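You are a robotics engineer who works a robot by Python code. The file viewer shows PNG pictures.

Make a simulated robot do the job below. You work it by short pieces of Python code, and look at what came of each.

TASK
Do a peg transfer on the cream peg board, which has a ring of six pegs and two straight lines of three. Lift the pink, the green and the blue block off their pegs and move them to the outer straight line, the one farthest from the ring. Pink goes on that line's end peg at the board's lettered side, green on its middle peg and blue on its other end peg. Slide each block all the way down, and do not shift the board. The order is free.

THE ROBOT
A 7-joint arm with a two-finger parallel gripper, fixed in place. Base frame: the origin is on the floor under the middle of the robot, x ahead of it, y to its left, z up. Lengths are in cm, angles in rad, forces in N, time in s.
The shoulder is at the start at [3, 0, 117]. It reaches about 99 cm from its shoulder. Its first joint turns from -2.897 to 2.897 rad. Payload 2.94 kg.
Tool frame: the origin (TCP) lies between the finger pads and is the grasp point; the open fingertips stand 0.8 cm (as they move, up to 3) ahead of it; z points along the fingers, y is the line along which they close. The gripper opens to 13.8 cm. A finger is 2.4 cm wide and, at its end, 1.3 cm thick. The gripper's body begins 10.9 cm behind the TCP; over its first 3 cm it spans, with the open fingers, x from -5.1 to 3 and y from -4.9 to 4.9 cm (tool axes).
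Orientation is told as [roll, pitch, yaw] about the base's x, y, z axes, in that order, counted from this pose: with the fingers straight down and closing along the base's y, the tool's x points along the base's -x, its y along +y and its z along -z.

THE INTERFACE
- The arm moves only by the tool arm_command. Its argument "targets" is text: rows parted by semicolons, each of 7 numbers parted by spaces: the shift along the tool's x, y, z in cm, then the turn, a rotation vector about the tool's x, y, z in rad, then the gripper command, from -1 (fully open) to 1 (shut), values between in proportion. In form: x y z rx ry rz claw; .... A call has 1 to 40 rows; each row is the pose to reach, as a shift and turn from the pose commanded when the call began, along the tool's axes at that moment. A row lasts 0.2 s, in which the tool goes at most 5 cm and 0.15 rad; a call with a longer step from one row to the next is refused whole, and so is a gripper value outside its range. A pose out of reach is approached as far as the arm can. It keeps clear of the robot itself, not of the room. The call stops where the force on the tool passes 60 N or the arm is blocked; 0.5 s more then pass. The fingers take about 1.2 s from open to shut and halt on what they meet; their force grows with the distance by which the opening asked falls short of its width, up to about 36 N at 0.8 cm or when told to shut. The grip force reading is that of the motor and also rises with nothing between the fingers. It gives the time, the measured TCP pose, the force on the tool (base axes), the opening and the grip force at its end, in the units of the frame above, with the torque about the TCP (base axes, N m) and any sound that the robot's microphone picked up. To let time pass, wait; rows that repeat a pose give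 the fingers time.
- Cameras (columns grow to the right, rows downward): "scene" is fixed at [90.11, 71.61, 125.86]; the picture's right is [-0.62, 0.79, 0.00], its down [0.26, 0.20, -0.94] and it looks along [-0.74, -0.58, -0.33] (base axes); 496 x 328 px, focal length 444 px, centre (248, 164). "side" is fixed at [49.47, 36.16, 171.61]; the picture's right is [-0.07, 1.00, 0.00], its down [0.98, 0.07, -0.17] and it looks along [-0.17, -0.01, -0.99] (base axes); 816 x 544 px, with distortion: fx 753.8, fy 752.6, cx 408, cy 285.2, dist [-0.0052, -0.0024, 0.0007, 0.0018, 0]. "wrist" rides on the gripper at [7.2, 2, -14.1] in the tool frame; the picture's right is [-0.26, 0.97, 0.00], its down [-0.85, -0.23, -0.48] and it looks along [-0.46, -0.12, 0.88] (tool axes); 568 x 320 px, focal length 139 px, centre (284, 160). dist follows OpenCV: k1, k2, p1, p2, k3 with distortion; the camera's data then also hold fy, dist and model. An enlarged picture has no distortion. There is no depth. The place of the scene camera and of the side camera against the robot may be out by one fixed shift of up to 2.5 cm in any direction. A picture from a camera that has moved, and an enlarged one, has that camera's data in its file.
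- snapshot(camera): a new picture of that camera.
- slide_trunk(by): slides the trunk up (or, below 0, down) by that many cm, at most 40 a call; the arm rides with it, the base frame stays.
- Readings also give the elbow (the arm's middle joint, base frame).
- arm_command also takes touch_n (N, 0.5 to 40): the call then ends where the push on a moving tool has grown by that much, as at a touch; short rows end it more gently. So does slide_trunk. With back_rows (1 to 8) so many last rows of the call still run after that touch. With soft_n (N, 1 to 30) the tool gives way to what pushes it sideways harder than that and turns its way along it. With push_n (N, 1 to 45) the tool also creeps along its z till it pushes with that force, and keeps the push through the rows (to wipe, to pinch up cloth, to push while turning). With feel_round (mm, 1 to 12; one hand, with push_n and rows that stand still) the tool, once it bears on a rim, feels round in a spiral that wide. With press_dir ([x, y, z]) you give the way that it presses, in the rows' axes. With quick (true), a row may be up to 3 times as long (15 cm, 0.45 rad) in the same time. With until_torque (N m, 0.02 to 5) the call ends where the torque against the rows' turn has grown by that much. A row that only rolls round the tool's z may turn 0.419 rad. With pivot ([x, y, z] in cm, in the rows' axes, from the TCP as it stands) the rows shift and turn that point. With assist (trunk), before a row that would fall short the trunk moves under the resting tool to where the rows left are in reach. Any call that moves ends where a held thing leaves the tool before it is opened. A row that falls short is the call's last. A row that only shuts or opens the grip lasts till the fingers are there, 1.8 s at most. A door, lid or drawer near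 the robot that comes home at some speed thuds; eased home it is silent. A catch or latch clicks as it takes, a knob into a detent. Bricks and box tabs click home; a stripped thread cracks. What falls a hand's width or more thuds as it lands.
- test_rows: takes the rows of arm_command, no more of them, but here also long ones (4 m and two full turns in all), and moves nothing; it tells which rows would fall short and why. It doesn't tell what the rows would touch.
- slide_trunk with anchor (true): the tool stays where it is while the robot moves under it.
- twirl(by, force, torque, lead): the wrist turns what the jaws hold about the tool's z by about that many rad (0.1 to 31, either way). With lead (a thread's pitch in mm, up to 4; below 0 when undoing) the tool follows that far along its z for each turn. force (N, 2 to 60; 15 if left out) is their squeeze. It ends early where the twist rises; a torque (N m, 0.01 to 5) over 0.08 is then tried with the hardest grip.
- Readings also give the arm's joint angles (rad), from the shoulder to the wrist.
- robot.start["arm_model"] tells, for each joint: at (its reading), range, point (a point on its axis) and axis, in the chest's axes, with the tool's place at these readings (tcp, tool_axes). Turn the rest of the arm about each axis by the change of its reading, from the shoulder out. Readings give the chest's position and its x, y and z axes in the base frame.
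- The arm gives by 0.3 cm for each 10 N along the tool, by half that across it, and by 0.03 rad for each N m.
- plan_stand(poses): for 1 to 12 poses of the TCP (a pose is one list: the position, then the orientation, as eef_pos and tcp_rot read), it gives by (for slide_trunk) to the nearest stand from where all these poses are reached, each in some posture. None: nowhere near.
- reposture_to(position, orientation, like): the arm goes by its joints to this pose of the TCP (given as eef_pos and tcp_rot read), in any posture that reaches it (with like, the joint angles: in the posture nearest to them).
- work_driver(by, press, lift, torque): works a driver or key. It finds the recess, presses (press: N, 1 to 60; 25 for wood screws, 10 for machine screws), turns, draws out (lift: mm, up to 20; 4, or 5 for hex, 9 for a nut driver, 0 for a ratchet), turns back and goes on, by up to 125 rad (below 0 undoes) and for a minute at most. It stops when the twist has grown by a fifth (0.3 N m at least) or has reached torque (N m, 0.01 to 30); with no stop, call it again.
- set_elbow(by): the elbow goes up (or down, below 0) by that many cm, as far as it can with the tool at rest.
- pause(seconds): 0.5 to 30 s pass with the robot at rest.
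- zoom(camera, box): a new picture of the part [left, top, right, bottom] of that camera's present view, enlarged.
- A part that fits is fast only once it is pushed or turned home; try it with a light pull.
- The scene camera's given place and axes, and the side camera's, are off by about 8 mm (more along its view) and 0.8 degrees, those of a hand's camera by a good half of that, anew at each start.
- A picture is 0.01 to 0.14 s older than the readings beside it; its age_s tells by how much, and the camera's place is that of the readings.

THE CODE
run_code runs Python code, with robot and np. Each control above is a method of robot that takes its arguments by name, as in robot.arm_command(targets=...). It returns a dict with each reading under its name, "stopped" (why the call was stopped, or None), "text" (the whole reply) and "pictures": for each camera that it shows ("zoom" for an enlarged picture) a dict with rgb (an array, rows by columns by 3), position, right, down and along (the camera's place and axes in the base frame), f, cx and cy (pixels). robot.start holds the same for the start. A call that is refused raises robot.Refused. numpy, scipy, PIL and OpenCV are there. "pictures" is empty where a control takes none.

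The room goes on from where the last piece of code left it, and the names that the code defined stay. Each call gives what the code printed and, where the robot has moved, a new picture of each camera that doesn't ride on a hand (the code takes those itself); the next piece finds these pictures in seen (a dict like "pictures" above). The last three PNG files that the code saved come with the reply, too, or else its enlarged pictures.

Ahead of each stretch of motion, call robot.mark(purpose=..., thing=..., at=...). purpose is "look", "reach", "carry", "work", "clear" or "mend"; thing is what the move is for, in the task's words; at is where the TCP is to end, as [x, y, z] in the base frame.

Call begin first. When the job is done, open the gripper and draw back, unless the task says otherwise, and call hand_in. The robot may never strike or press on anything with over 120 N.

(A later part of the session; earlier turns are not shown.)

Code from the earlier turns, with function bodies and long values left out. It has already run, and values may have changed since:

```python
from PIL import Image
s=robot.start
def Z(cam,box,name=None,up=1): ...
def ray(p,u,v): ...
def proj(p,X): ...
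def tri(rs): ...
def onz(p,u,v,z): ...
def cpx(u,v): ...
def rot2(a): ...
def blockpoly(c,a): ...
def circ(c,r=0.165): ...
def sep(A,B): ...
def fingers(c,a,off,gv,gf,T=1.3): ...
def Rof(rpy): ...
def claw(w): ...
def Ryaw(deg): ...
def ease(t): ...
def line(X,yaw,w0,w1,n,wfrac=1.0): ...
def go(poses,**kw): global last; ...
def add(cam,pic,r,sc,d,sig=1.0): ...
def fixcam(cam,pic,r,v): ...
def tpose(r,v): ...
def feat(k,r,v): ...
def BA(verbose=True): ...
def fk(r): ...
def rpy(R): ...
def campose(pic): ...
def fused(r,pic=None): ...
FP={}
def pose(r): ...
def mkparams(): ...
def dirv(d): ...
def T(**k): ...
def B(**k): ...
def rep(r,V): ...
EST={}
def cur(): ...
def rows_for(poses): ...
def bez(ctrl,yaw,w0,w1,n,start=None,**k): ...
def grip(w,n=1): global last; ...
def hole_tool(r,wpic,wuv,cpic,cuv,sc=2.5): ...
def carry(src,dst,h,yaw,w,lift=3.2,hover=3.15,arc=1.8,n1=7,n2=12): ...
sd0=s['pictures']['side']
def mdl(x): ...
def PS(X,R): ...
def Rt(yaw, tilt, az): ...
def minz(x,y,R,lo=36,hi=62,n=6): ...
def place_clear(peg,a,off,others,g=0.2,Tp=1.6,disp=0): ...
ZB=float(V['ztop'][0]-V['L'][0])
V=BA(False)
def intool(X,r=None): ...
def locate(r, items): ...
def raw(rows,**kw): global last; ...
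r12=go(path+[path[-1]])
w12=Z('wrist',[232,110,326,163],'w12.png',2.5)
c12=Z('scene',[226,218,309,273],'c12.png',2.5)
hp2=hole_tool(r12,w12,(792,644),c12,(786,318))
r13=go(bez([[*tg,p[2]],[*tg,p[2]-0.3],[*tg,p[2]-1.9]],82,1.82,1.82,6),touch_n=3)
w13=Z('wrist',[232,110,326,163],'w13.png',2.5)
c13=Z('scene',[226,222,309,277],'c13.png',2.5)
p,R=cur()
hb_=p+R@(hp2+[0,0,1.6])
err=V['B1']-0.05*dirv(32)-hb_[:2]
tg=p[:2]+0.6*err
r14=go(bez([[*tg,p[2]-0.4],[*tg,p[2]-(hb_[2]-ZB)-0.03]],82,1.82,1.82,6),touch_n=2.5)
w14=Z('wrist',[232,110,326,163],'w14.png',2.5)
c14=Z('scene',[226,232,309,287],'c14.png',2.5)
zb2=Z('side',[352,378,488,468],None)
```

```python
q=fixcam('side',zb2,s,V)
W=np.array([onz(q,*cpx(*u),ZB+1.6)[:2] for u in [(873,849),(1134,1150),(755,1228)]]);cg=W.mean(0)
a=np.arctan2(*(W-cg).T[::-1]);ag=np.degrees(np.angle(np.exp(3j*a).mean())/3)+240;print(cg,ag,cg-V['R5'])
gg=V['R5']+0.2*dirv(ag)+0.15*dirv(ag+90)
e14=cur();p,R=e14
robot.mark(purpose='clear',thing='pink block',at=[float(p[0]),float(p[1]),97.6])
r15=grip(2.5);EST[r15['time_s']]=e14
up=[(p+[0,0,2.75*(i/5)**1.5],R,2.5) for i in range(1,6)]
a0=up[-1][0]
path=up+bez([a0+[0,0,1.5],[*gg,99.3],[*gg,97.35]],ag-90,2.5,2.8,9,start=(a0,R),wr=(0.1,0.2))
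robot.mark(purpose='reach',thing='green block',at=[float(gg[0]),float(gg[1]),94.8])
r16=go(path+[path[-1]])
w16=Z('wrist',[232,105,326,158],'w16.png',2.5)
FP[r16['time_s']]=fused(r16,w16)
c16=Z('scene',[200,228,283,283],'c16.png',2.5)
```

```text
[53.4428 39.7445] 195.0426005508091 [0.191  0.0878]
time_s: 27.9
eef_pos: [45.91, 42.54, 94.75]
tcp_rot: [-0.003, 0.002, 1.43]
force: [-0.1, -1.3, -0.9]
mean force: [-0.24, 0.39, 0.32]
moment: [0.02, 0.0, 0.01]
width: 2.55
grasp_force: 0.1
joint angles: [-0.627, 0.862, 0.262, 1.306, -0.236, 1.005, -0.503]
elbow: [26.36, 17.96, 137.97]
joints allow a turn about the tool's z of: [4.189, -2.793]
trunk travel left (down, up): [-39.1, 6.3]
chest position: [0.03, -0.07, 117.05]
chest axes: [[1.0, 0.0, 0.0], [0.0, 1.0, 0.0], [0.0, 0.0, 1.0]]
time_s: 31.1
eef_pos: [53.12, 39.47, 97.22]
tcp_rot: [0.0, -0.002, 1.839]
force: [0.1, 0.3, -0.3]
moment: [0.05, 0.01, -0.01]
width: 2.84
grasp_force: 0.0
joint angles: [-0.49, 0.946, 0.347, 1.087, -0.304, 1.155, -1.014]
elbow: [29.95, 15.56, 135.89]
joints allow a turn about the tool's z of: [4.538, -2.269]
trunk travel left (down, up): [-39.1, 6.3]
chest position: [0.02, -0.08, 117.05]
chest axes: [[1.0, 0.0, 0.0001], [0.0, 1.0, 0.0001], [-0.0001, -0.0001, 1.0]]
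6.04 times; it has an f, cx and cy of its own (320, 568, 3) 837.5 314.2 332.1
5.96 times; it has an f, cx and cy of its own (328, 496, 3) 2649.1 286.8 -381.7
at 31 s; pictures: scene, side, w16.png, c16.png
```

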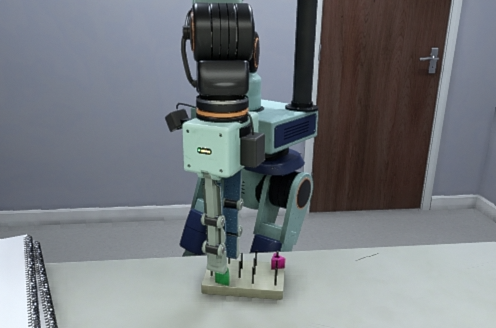

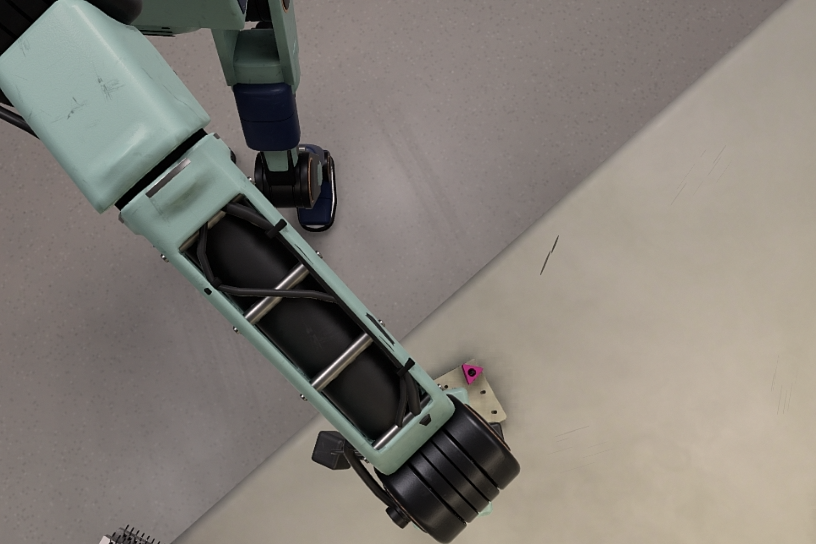

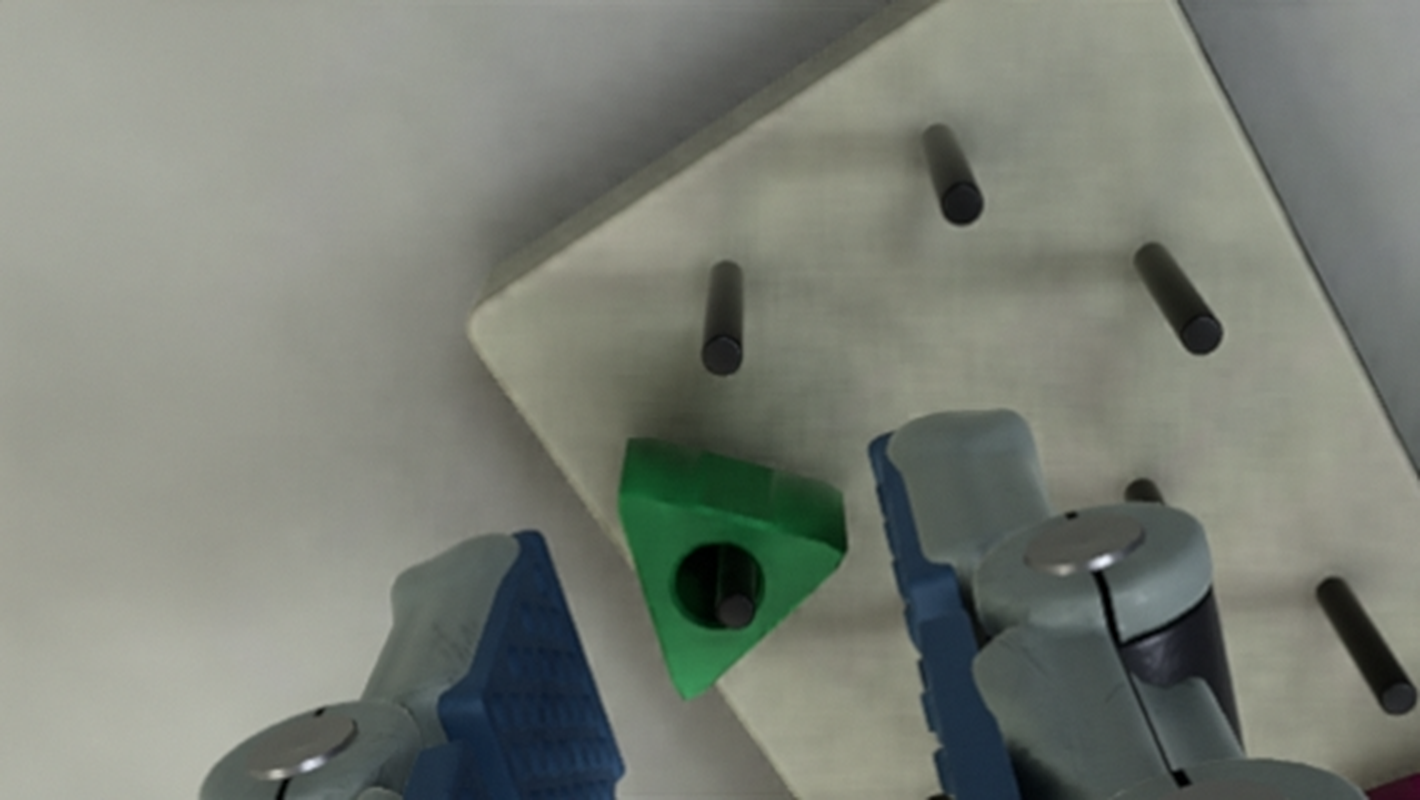

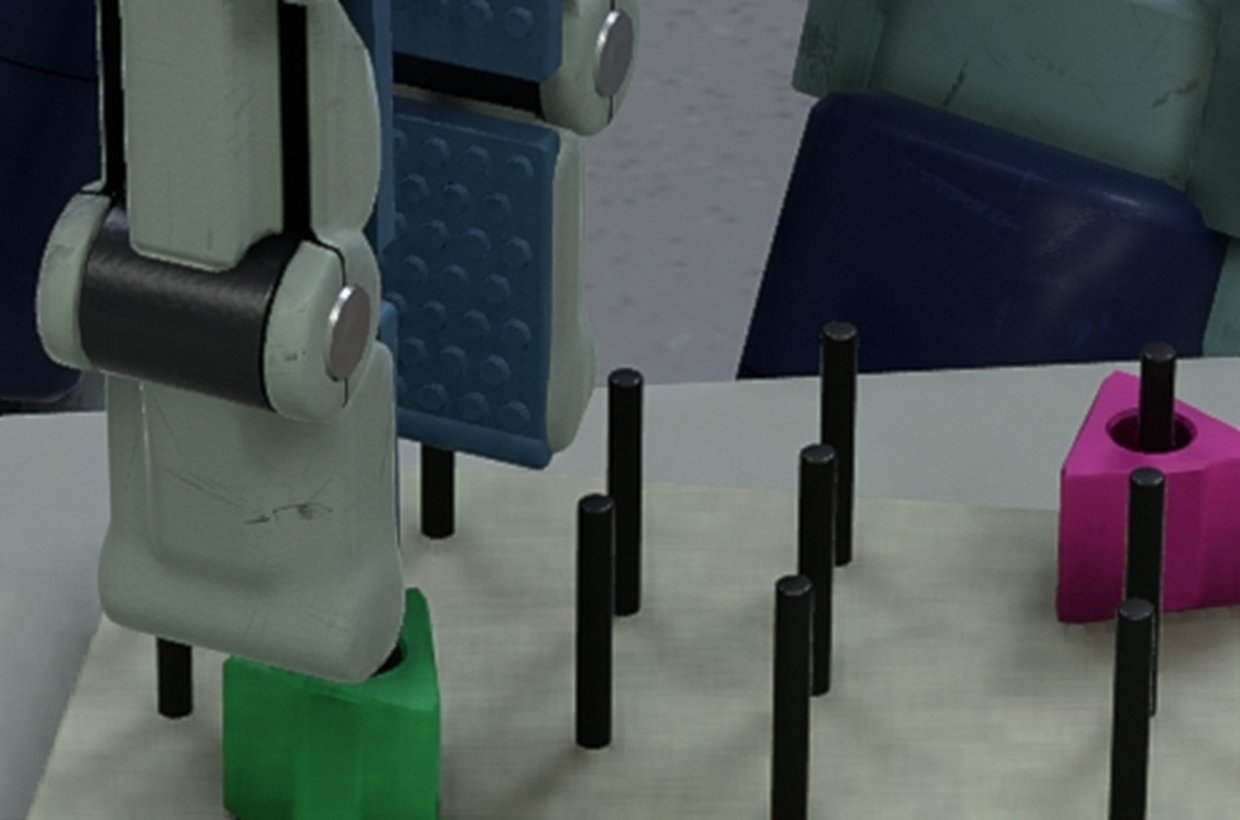

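```python
locate(r16,[('wrist',w16,T(R1=(961,204),R2=(1201,335),R6=(722,355),R5=(735,611),A1=(1398,698))),('scene',c16,{('kd',-1,-1):(347,333),('kd',-1,1):(612,53)})])
print('green c',intool([*cg,93.1]),'R5',intool([*V['R5'],93.1]),'R4',intool([*V['R4'],93.6]))
zp=Z('side',[410,345,546,435],None)
Image.fromarray(zp['rgb'][40:440,200:640]).resize((1320,1200),Image.LANCZOS).save('c_side3.png')
p,R=cur();assert np.linalg.norm(p[:2]-gg)<0.25
r17=go(bez([[*gg,p[2]-0.3],[*gg,p[2]-1.2],[*gg,94.85]],ag-90,2.8,2.8,7),touch_n=3)
w17=Z('wrist',[232,112,326,165],'w17.png',2.5)
FP[r17['time_s']]=fused(r17,w17)
c17=Z('scene',[200,232,283,287],'c17.png',2.5)
```

```text
rms 0.4753628367942143 dp [ 0.0157  0.0739 -0.028 ]
read [53.12, 39.47, 97.22] [0.0, -0.002, 1.839] fk [53.2582 39.4216 97.1864] [ 0.0002 -0.0022  1.8381]
est [53.2048 39.5197 97.1752] [ 0.0003 -0.0033  1.8373] 105.26886201548729 tipmid [53.2015 39.5288 94.2452]
green c [-0.1408 -0.2899  4.0756] R5 [-0.1063 -0.0825  4.0756] R4 [-1.6719  1.5903  3.5812]
6.00 times; it has an f, cx and cy of its own (542, 816, 3) 4525.9 -11.8 -359.3
time_s: 32.9
eef_pos: [52.99, 39.57, 94.8]
tcp_rot: [0.002, -0.002, 1.837]
force: [-0.8, -0.1, -0.2]
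moment: [-0.01, -0.02, -0.01]
width: 2.84
grasp_force: 0.0
joint angles: [-0.494, 0.969, 0.34, 1.117, -0.311, 1.103, -1.002]
elbow: [30.09, 15.72, 134.91]
joints allow a turn about the tool's z of: [4.538, -2.269]
trunk travel left (down, up): [-39.1, 6.3]
chest position: [0.04, -0.07, 117.05]
chest axes: [[1.0, 0.0, -0.0001], [0.0, 1.0, 0.0], [0.0001, 0.0, 1.0]]
6.04 times; it has an f, cx and cy of its own (320, 568, 3) 837.5 314.2 289.8
5.96 times; it has an f, cx and cy of its own (328, 496, 3) 2649.1 286.8 -405.5
at 33 s; pictures: scene, side, c_side3.png, w17.png, c17.png
```

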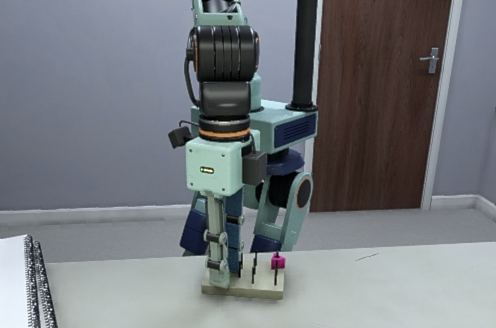

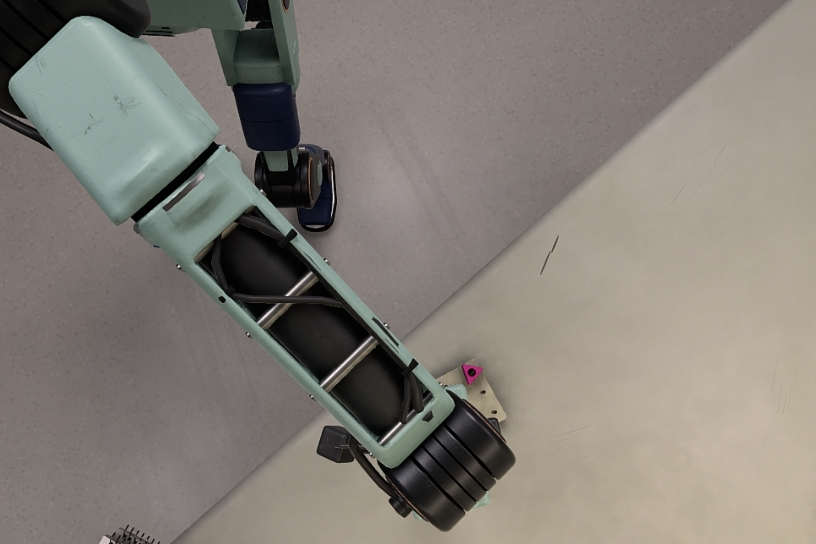

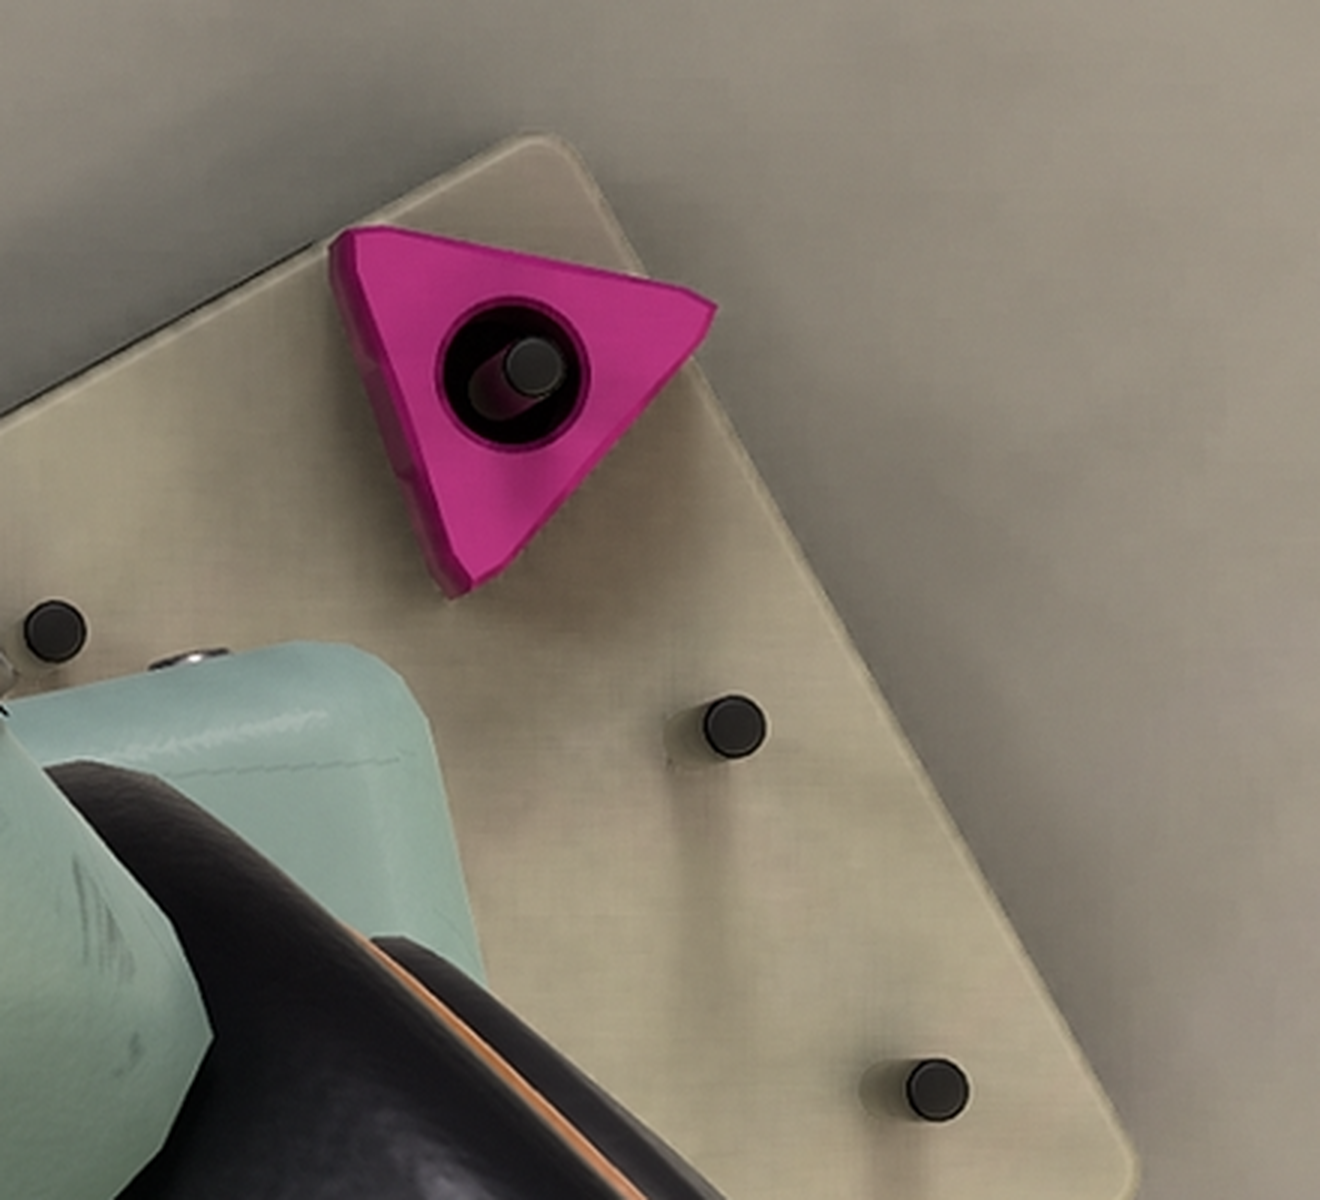

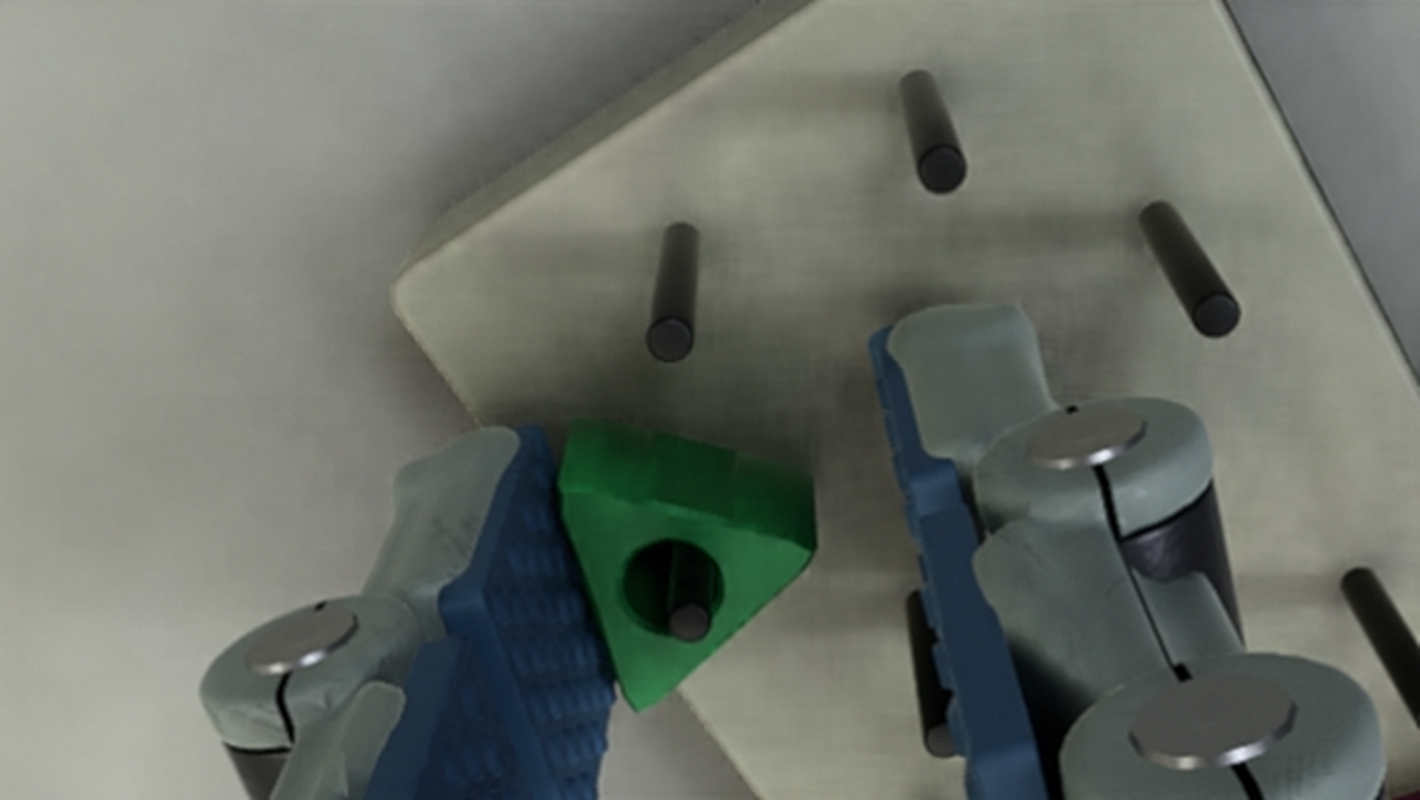

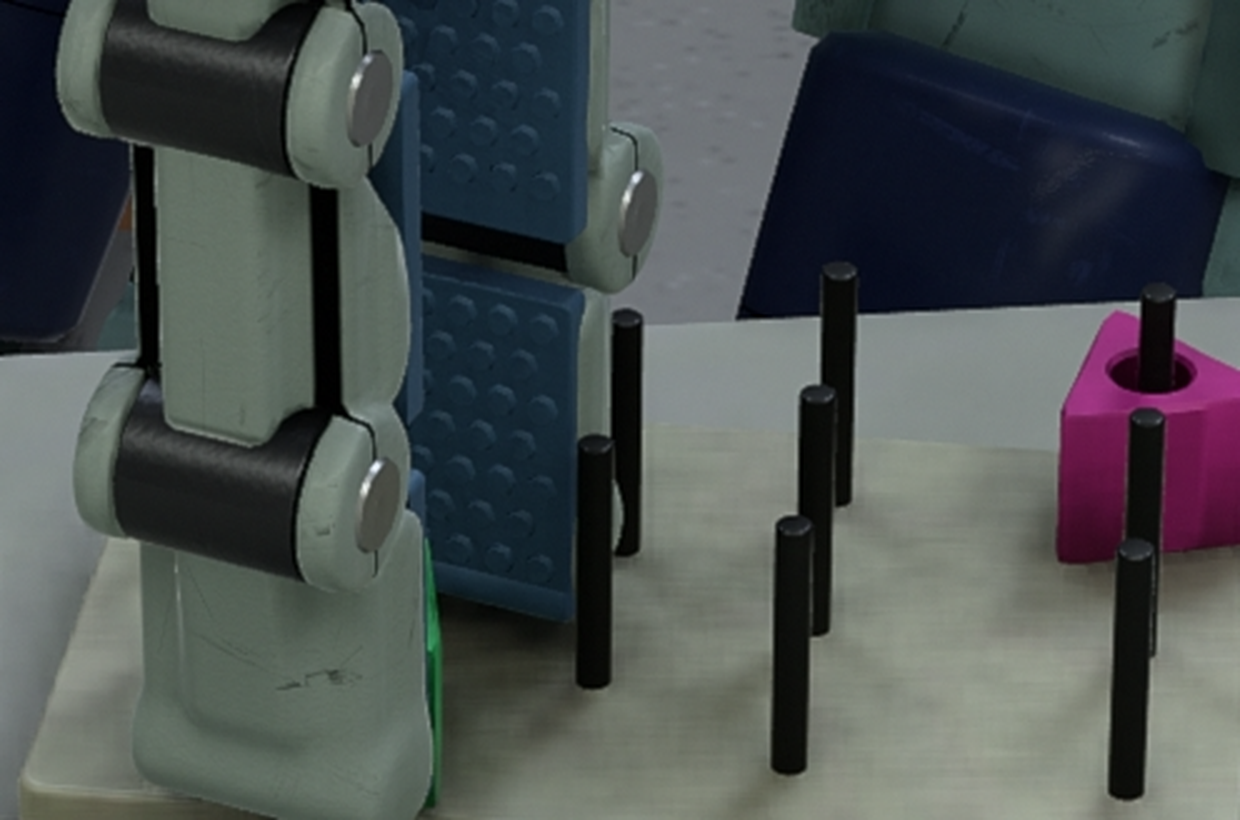

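```python
locate(r17,[('wrist',w17,T(R1=(941,170),R2=(1216,316),R6=(670,340),R5=(689,622))),('scene',c17,{('kd',-1,-1):(377,505),('kd',-1,1):(636,213)})])
print('green c',intool([*cg,93.1]),'R5',intool([*V['R5'],93.1]),'R4',intool([*V['R4'],93.6]))
assert abs(intool([*V['R5'],93.1])[1]+0.27)<0.17
r18=grip(1.82);EST[r18['time_s']]=EST[r17['time_s']]
w18=Z('wrist',[232,112,326,165],'w18.png',2.5)
FP[r18['time_s']]=fused(r18,w18)
q=fixcam('side',zp,s,V)
W=np.array([onz(q,200+u/3,40+v/3,ZB+1.6)[:2] for u,v in [(348,227),(719,306),(473,590)]]);cp=W.mean(0)
a=np.arctan2(*(W-cp).T[::-1]);ap=np.angle(np.exp(3j*a).mean())/3;print(cp-V['B1'],np.degrees(ap))
pk={'pink':blockpoly(cp,ap)}
for a in range(120,152,3): print(a,place_clear('B2',a,0.12,pk,Tp=1.7))
```

```text
rms 0.4980079289949274 dp [-0.0901  0.0238  0.0099]
read [52.99, 39.57, 94.8] [0.002, -0.002, 1.837] fk [52.9218 39.4865 94.7155] [ 0.0004 -0.0018  1.8373]
est [52.8658 39.552  94.7676] [ 0.0014 -0.0021  1.8365] 105.22221426712865 tipmid [52.8602 39.5568 91.8377]
green c [-0.0308 -0.6096  1.6669] R5 [ 0.0039 -0.4023  1.6671] R4 [-1.5597  1.2724  1.1727]
time_s: 33.4
eef_pos: [52.98, 39.57, 94.79]
tcp_rot: [0.002, -0.002, 1.837]
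force: [-0.2, 0.8, 0.9]
mean force: [-0.23, 0.26, -0.05]
moment: [-0.01, 0.0, 0.01]
width: 1.97
grasp_force: 3.3
joint angles: [-0.494, 0.969, 0.34, 1.115, -0.311, 1.103, -1.002]
elbow: [30.21, 15.95, 134.7]
joints allow a turn about the tool's z of: [4.538, -2.269]
trunk travel left (down, up): [-39.1, 6.3]
chest position: [0.03, -0.07, 117.05]
chest axes: [[1.0, 0.0, 0.0], [0.0, 1.0, 0.0], [0.0, 0.0, 1.0]]
6.04 times; it has an f, cx and cy of its own (320, 568, 3) 837.5 314.2 289.8
[ 0.0065 -0.0268] -8.266596340857284
120 (np.float64(-0.01797050060334726), 'f-pink')
123 (np.float64(0.023467952395350267), 'f-pink')
126 (np.float64(0.06459832364218698), 'f-pink')
129 (np.float64(0.10916976054777905), 'f-pink')
132 (np.float64(0.15706009590169145), 'f-pink')
135 (np.float64(0.20813806562352966), 'f-pink')
138 (np.float64(0.20236440064872596), 'A2')
141 (np.float64(0.1546067721575053), 'A2')
144 (np.float64(0.08149908993816268), 'f-pink')
147 (np.float64(-0.009533943700226644), 'f-pink')
150 (np.float64(-0.10415887370956511), 'f-pink')
at 33 s; pictures: scene, side, w18.png
```

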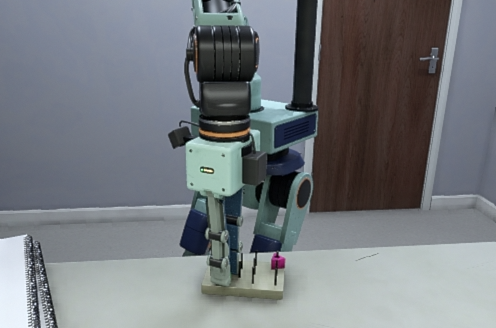

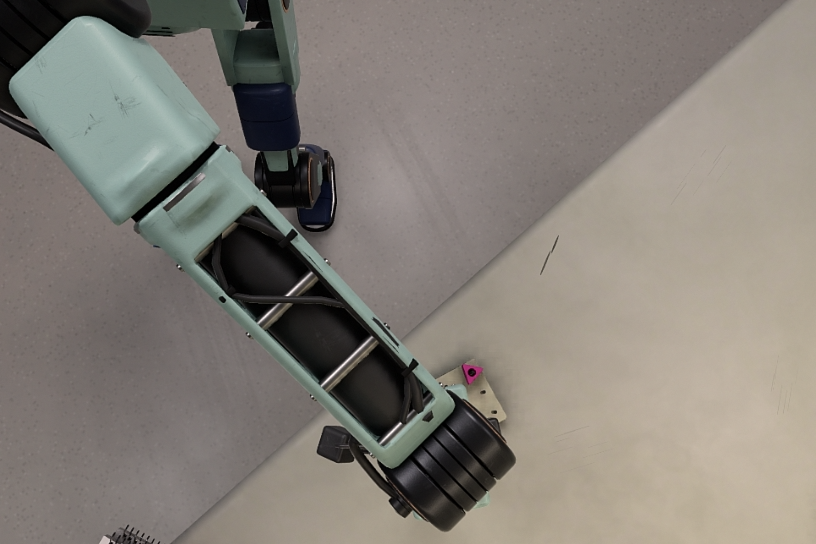

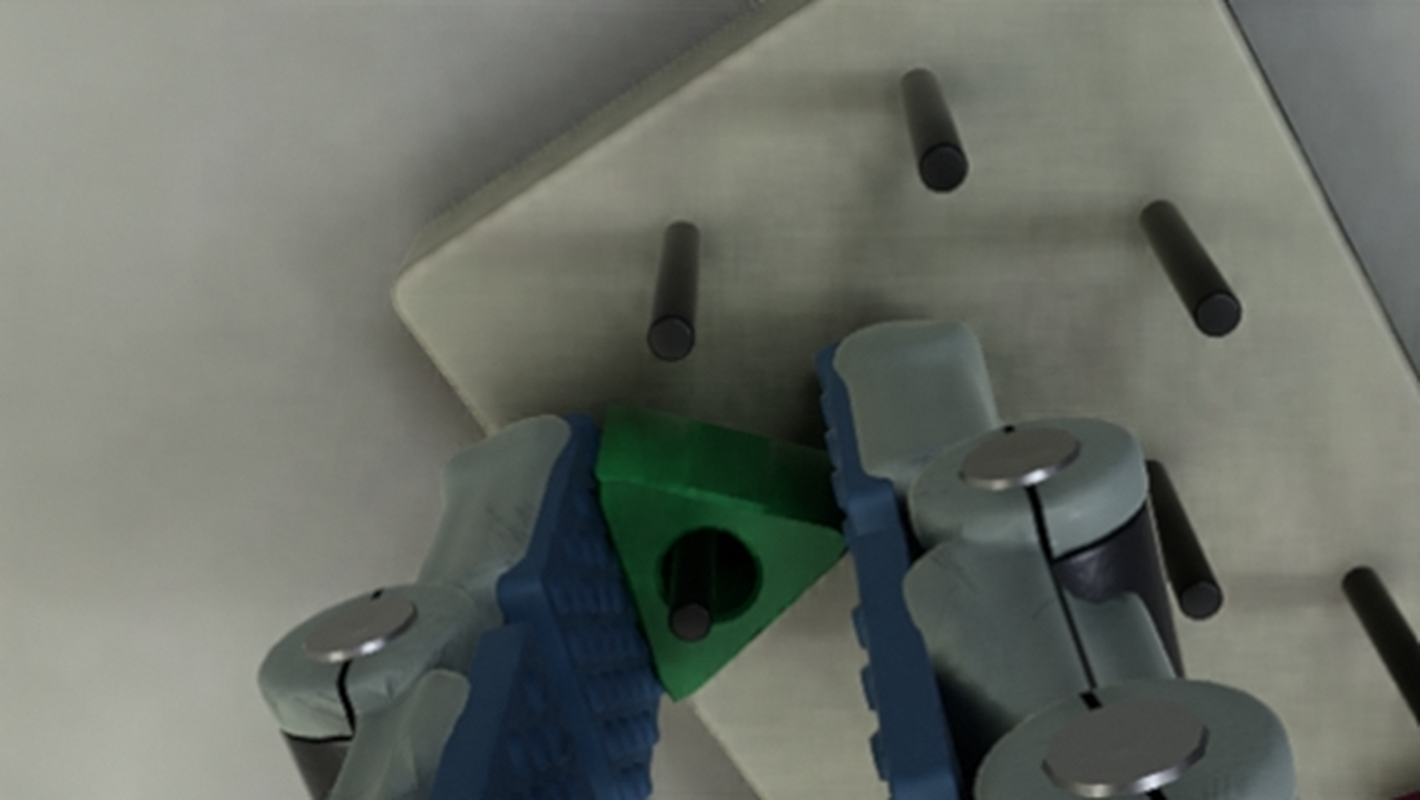

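```python
X=onz(fixcam('wrist',w18,r17,V),711/2.5,575/2.5,ZB+1.62);hg=intool(X);print(hg)
for a in range(124,142,3): print(a,place_clear('B2',a,-hg[0],pk,Tp=1.7))
path=carry(V['R5'],V['B2'],hg,43,1.82,lift=3.2,hover=3.1,arc=0.9,n1=8,n2=12)
robot.mark(purpose='carry',thing='green block',at=[float(x) for x in (*path[-1][0][:2],94.78)])
r19=go(path+[path[-1]])
w19=Z('wrist',[212,115,306,168],'w19.png',2.5)
FP[r19['time_s']]=fused(r19,w19)
c19=Z('scene',[230,222,313,277],'c19.png',2.5)
```

```text
[-0.0407 -0.2583  1.6365]
124 (np.float64(0.11594535329533073), 'f-pink')
127 (np.float64(0.15792199906734794), 'f-pink')
130 (np.float64(0.2030839167906322), 'f-pink')
133 (np.float64(0.2513073207878733), 'f-pink')
136 (np.float64(0.22992753656867393), 'A2')
139 (np.float64(0.18729565796112624), 'A2')
time_s: 38.0
eef_pos: [47.35, 44.5, 97.91]
tcp_rot: [-0.003, -0.005, 0.747]
force: [0.4, 0.2, -0.5]
moment: [-0.02, -0.02, -0.02]
width: 1.97
grasp_force: 3.5
joint angles: [-0.721, 0.881, 0.126, 1.148, -0.113, 1.115, 0.105]
elbow: [25.28, 19.91, 137.31]
joints allow a turn about the tool's z of: [3.316, -3.491]
trunk travel left (down, up): [-39.1, 6.3]
chest position: [0.03, -0.07, 117.05]
chest axes: [[1.0, 0.0, 0.0], [0.0, 1.0, 0.0], [0.0, 0.0, 1.0]]
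6.04 times; it has an f, cx and cy of its own (320, 568, 3) 837.5 434.9 271.7
5.96 times; it has an f, cx and cy of its own (328, 496, 3) 2649.1 107.9 -345.9
at 38 s; pictures: scene, side, w19.png, c19.png
```

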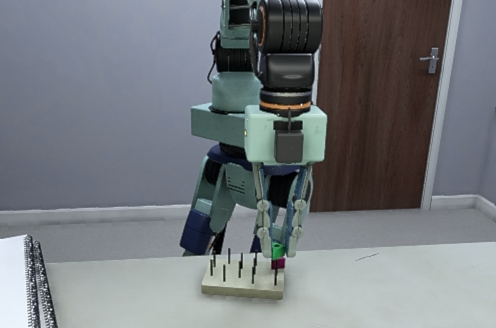

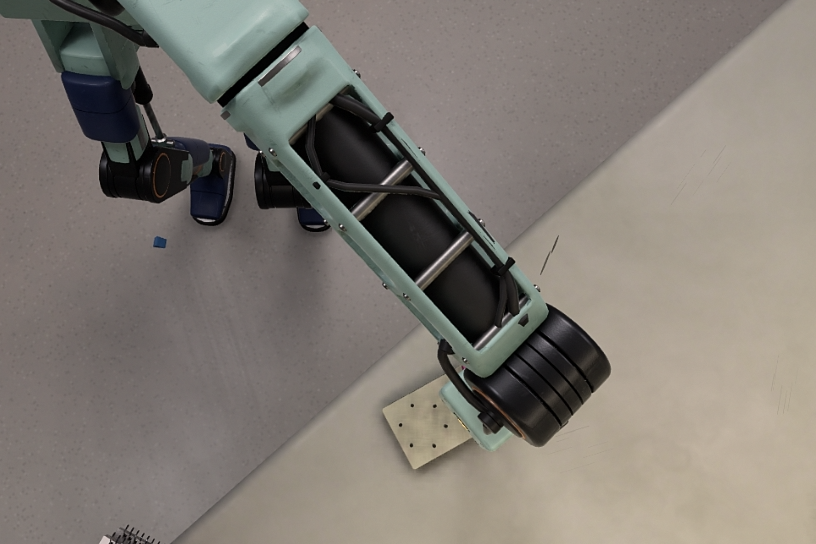

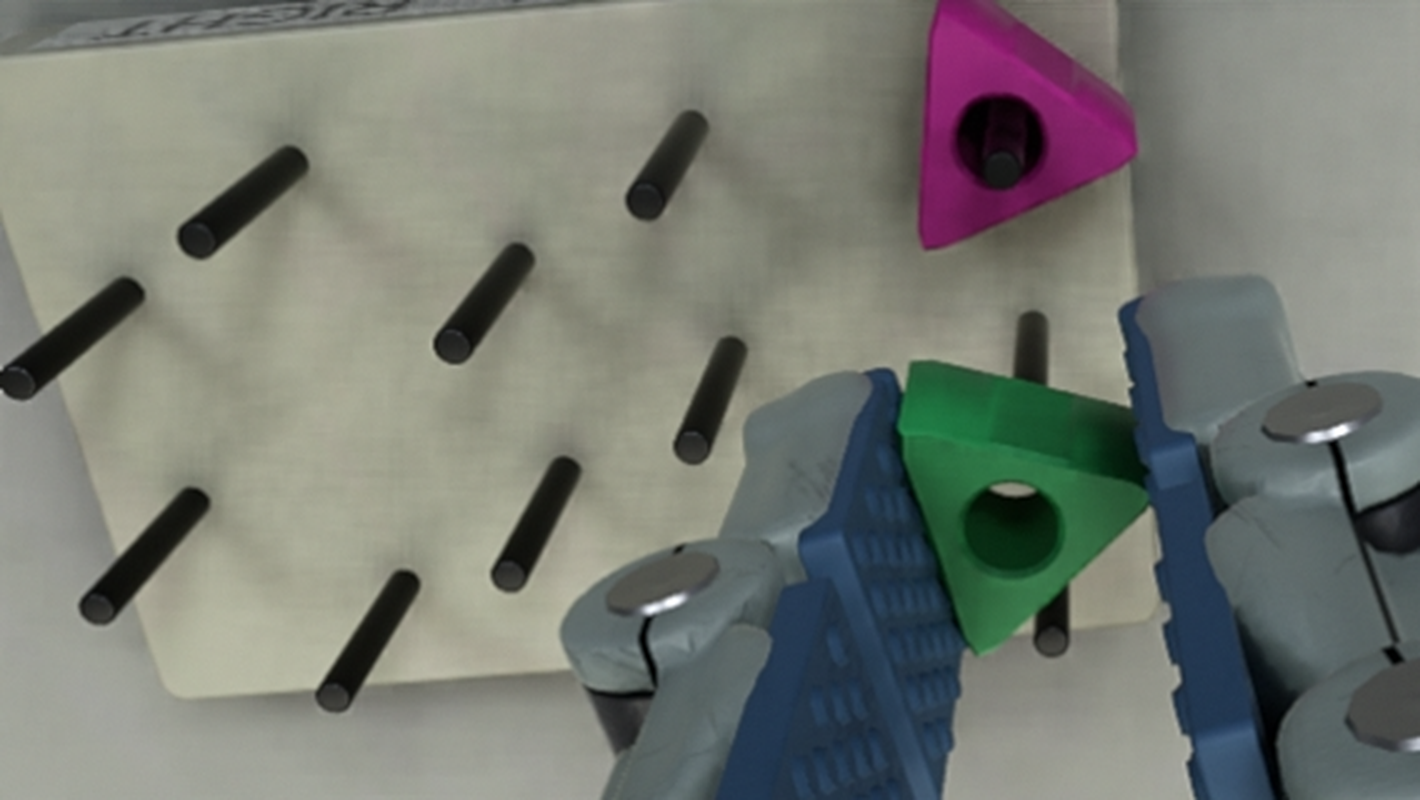

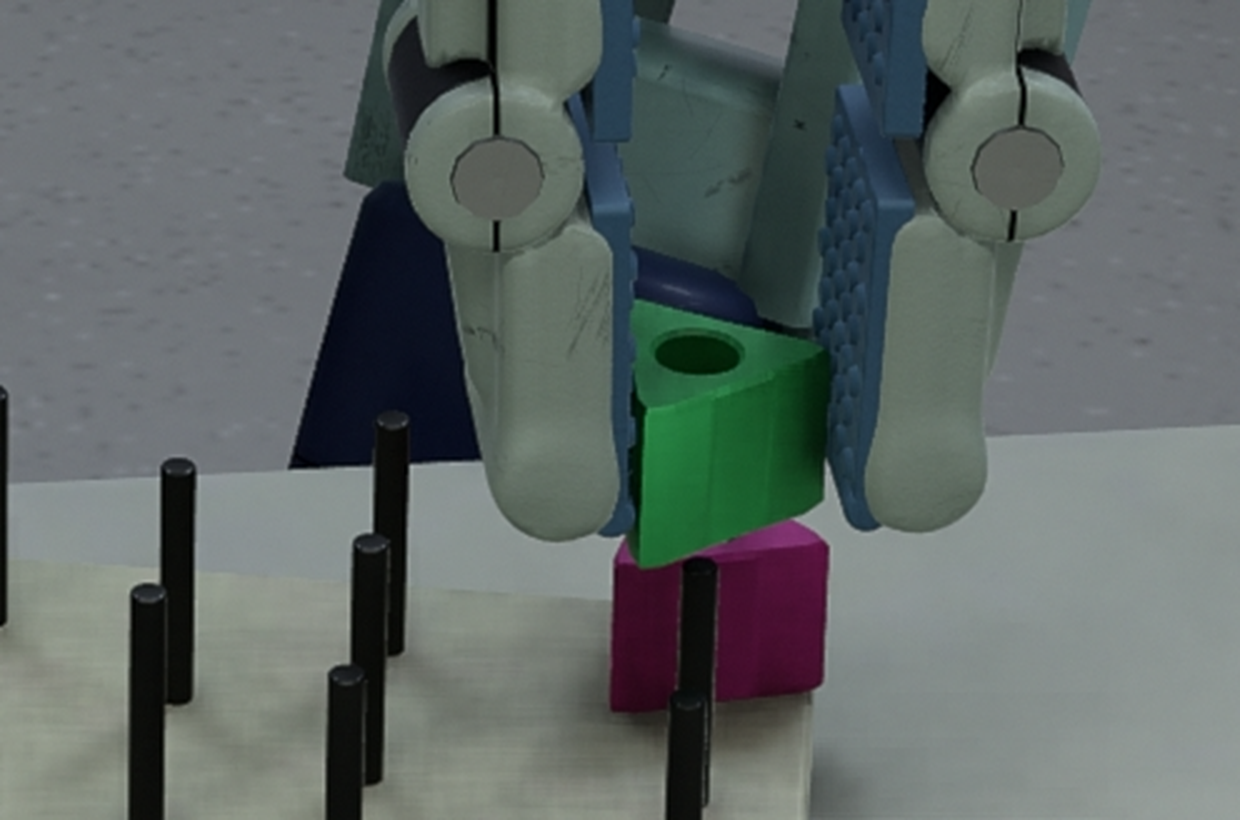

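```python
locate(r19,[('wrist',w19,T(R2=(197,240),R3=(453,345),A1=(646,201),R4=(510,575),A2=(692,447),R5=(334,696),R6=(98,608),B1=(1001,170),B3=(1051,640))),('scene',c19,{('kd',-1,-1):(497,179),('kd',-1,1):(1017,167)})])
hg2=hole_tool(r19,w19,(1013,529),c19,(699,352))
p,R=cur();hb_=p+R@(hg2+[0,0,1.62]);err=V['B2']-hb_[:2];print('bottom',hb_,'err',err)
assert np.linalg.norm(err)<0.3
tg=p[:2]+0.8*err
r20=go(bez([[*tg,p[2]],[*tg,p[2]-0.3],[*tg,p[2]-1.5],[*tg,p[2]-(hb_[2]-ZB)-0.02]],43,1.82,1.82,11),touch_n=2.5)
w20=Z('wrist',[212,115,306,168],'w20.png',2.5)
FP[r20['time_s']]=fused(r20,w20)
c20=Z('scene',[230,232,313,287],'c20.png',2.5)
```

```text
rms 0.3171016776902593 dp [0.0411 0.0035 0.0289]
read [47.35, 44.5, 97.91] [-0.003, -0.005, 0.747] fk [47.4609 44.5009 97.9185] [-0.0042 -0.0043  0.7458]
est [47.4465 44.504  97.9432] [-0.0036 -0.0044  0.7454] 42.709885773968224 tipmid [47.4631 44.5048 95.0132]
hole [47.6645 44.3455 96.2833] [0. 0.] tool [-0.0454 -0.2583  1.661 ]
bottom [47.6736 44.346  94.6634] err [-0.1032  0.0451]
time_s: 40.6
eef_pos: [47.31, 44.35, 94.81]
tcp_rot: [0.0, 0.001, 0.757]
force: [-0.1, 0.2, -0.6]
moment: [-0.02, 0.02, -0.01]
width: 1.97
grasp_force: 3.6
joint angles: [-0.717, 0.922, 0.127, 1.168, -0.115, 1.061, 0.096]
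elbow: [25.45, 20.67, 136.14]
joints allow a turn about the tool's z of: [3.316, -3.491]
trunk travel left (down, up): [-39.1, 6.3]
chest position: [0.04, -0.08, 117.05]
chest axes: [[1.0, 0.0, -0.0001], [0.0, 1.0, 0.0001], [0.0001, -0.0001, 1.0]]
6.04 times; it has an f, cx and cy of its own (320, 568, 3) 837.5 434.9 271.7
5.96 times; it has an f, cx and cy of its own (328, 496, 3) 2649.1 107.9 -405.5
at 41 s; pictures: scene, side, w20.png, c20.png
```

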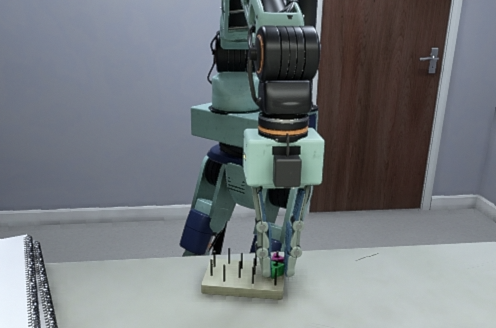

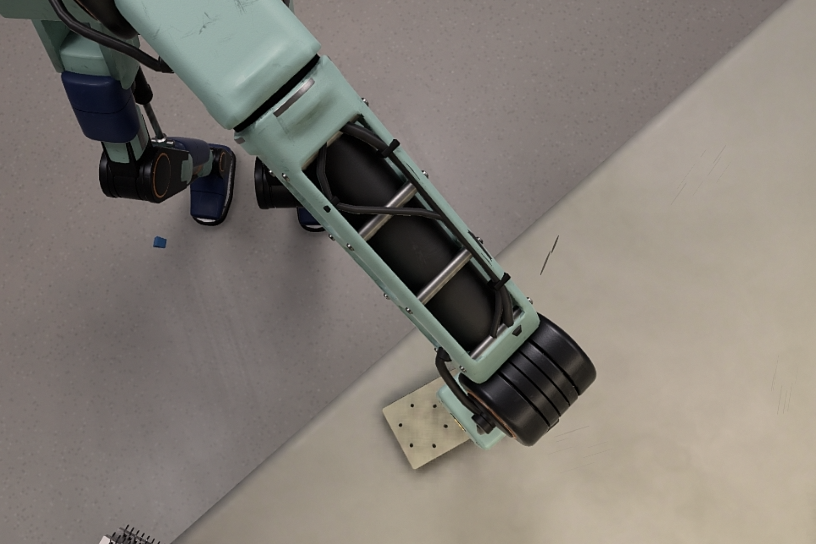

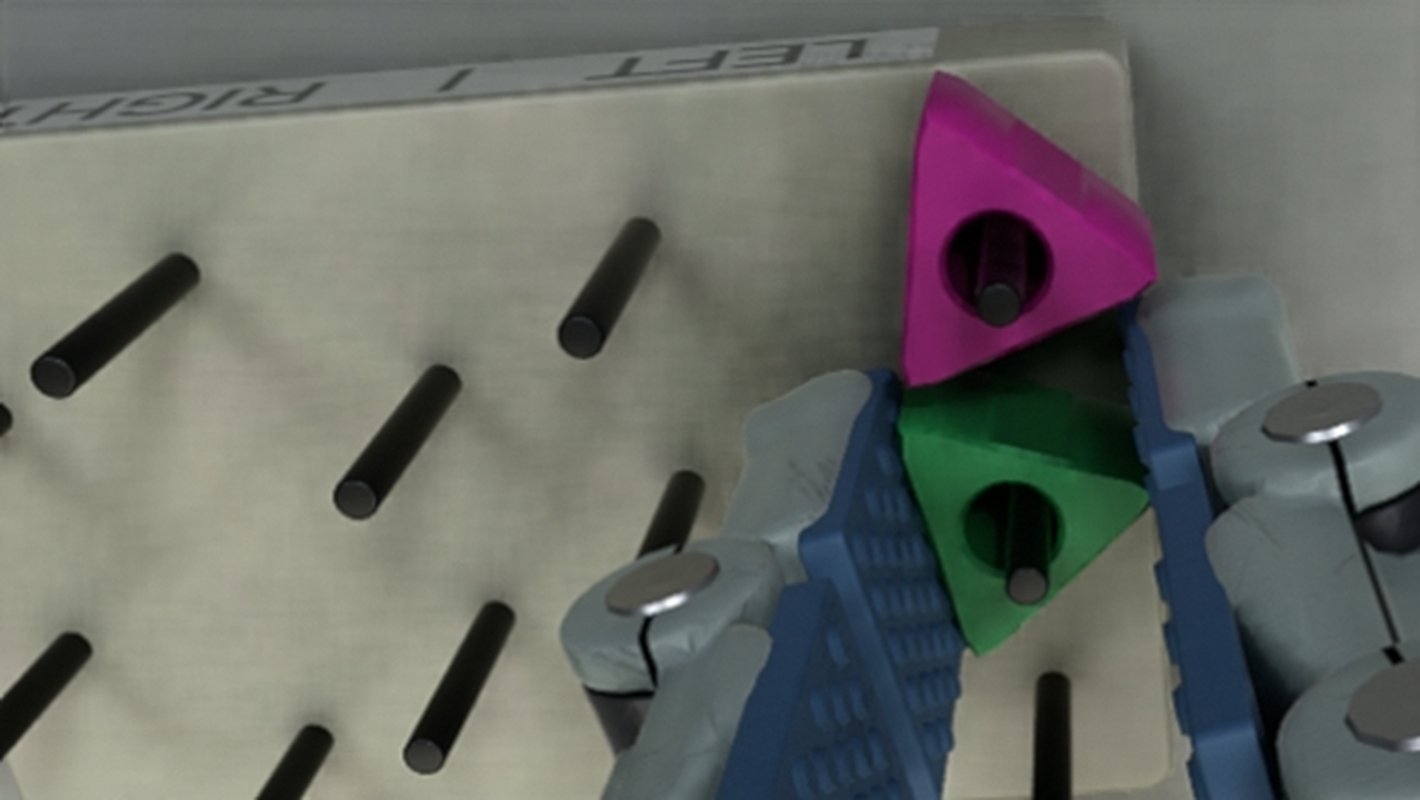

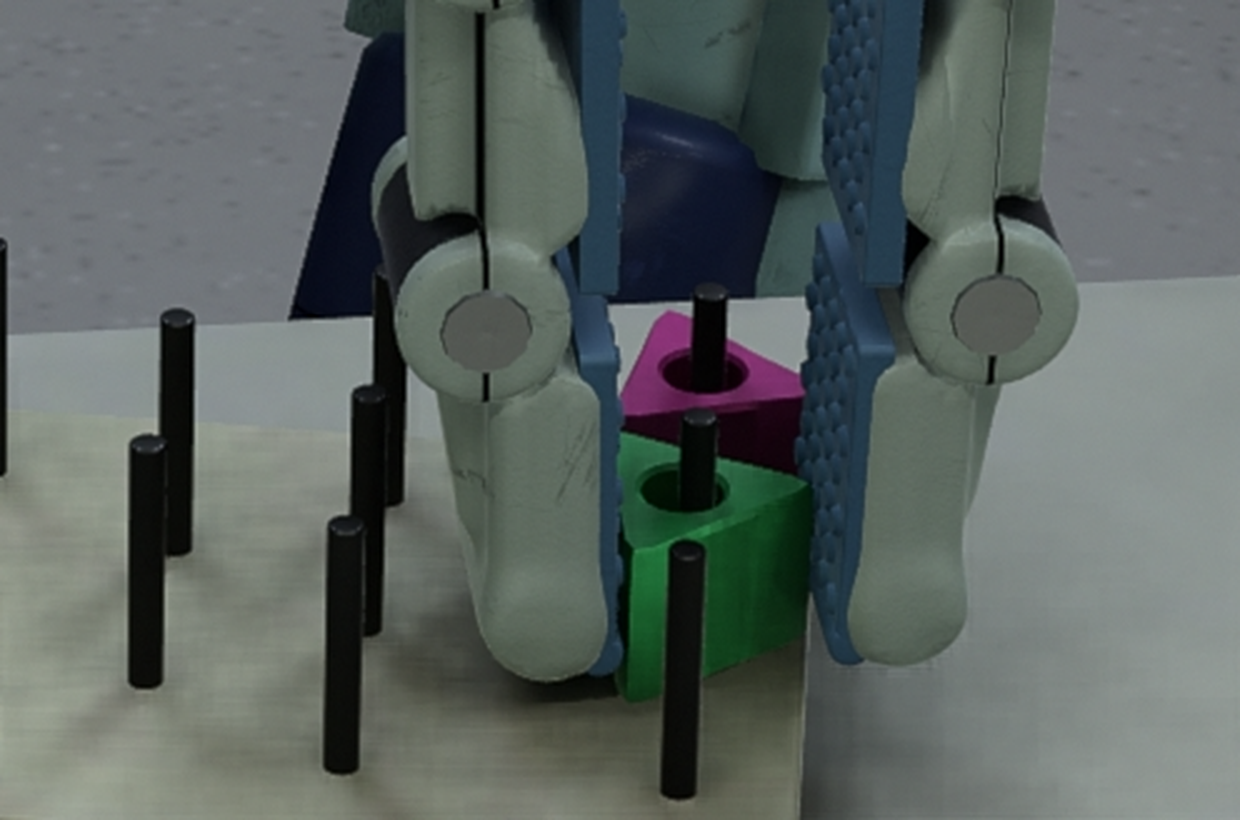

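```python
locate(r20,[('wrist',w20,T(R2=(54,377),R3=(356,498),A1=(581,338),R4=(425,754),B1=(999,304),B2=(1027,585))),('scene',c20,{('kd',-1,-1):(485,332),('kd',-1,1):(995,315)})])
hole_tool(r20,w20,(1013,529),c20,(686,488));print('A2',intool([*V['A2'],94.0]))
a=fixcam('side',sd0,s,V);E1=onz(a,171,544,90);E2=onz(a,790,0,90);d=(E2-E1)[:2];d/=np.linalg.norm(d);nE=np.array([d[1],-d[0]]);print(E1,E2,nE,nE@E1[:2],nE@V['R2'])
for yaw in (87,-93):
    for tilt,az in ((0,0),(4,0),(8,0),(12,0),(10,-90),(20,-90),(30,-90),(20,90),(15,-60)):
        print(yaw,tilt,az,minz(23,-9,Rt(yaw,tilt,az),lo=42,hi=58,n=7))
def Rh(az,down,flip):
    z=np.r_[dirv(az)*np.cos(np.radians(down)),-np.sin(np.radians(down))]
    x=np.r_[dirv(az+90),0]*flip
    return np.stack([x,np.cross(z,x),z],1)
for peg,az in(('R2',32),('R2',47),('R2',62),('R1',75),('R1',92)):
    for flip in(1,-1):
        R=Rh(az,5,flip);X=np.r_[V[peg],94]-3.35*R[:,2]
        print(peg,az,flip,PS(X,R))
```

```text
rms 0.48964403885399194 dp [0.0089 0.055  0.0685]
read [47.31, 44.35, 94.81] [0.0, 0.001, 0.757] fk [47.3635 44.3354 94.7031] [0.0008 0.0027 0.7544]
est [47.3456 44.3977 94.825 ] [0.0003 0.0015 0.7544] 43.22532296946107 tipmid [47.3418 44.3953 91.895 ]
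hole [47.5452 44.2389 93.1796] [0.003 0.003] tool [-0.0392 -0.2529  1.6453]
A2 [ 0.4351 -3.193   0.8247]
[64.924  13.1932 90.    ] [ 0.0461 78.4384 90.    ] [0.7091 0.7051] 55.34024823771781 61.24601010538735
87 0 0 (55.5, 'by: 0.0')
87 4 0 (55.4, 'by: 0.0')
87 8 0 (55.1, 'by: 0.0')
87 12 0 (55.0, 'by: 0.0')
87 10 -90 (55.8, 'by: 0.0')
87 20 -90 (55.9, 'by: 0.0')
87 30 -90 (56.0, 'by: -10.0')
87 20 90 (55.9, 'by: 0.0')
87 15 -60 (55.5, 'by: 0.0')
-93 0 0 (55.5, 'by: 0.0')
-93 4 0 (55.4, 'by: 0.0')
-93 8 0 (55.1, 'by: 0.0')
-93 12 0 (55.0, 'by: 0.0')
-93 10 -90 (55.6, 'by: 0.0')
-93 20 -90 (55.9, 'by: 0.0')
-93 30 -90 (56.0, 'by: 0.0')
-93 20 90 (55.8, 'by: 0.0')
-93 15 -60 (55.5, 'by: 0.0')
R2 32 1 by: 0.0
R2 32 -1 by: 0.0
R2 47 1 by: 0.0
R2 47 -1 by: 0.0
R2 62 1 by: 0.0
R2 62 -1 by: 0.0
R1 75 1 by: 0.0
R1 75 -1 by: 0.0
R1 92 1 by: 0.0
R1 92 -1 by: 0.0
at 41 s; pictures: scene, side
```

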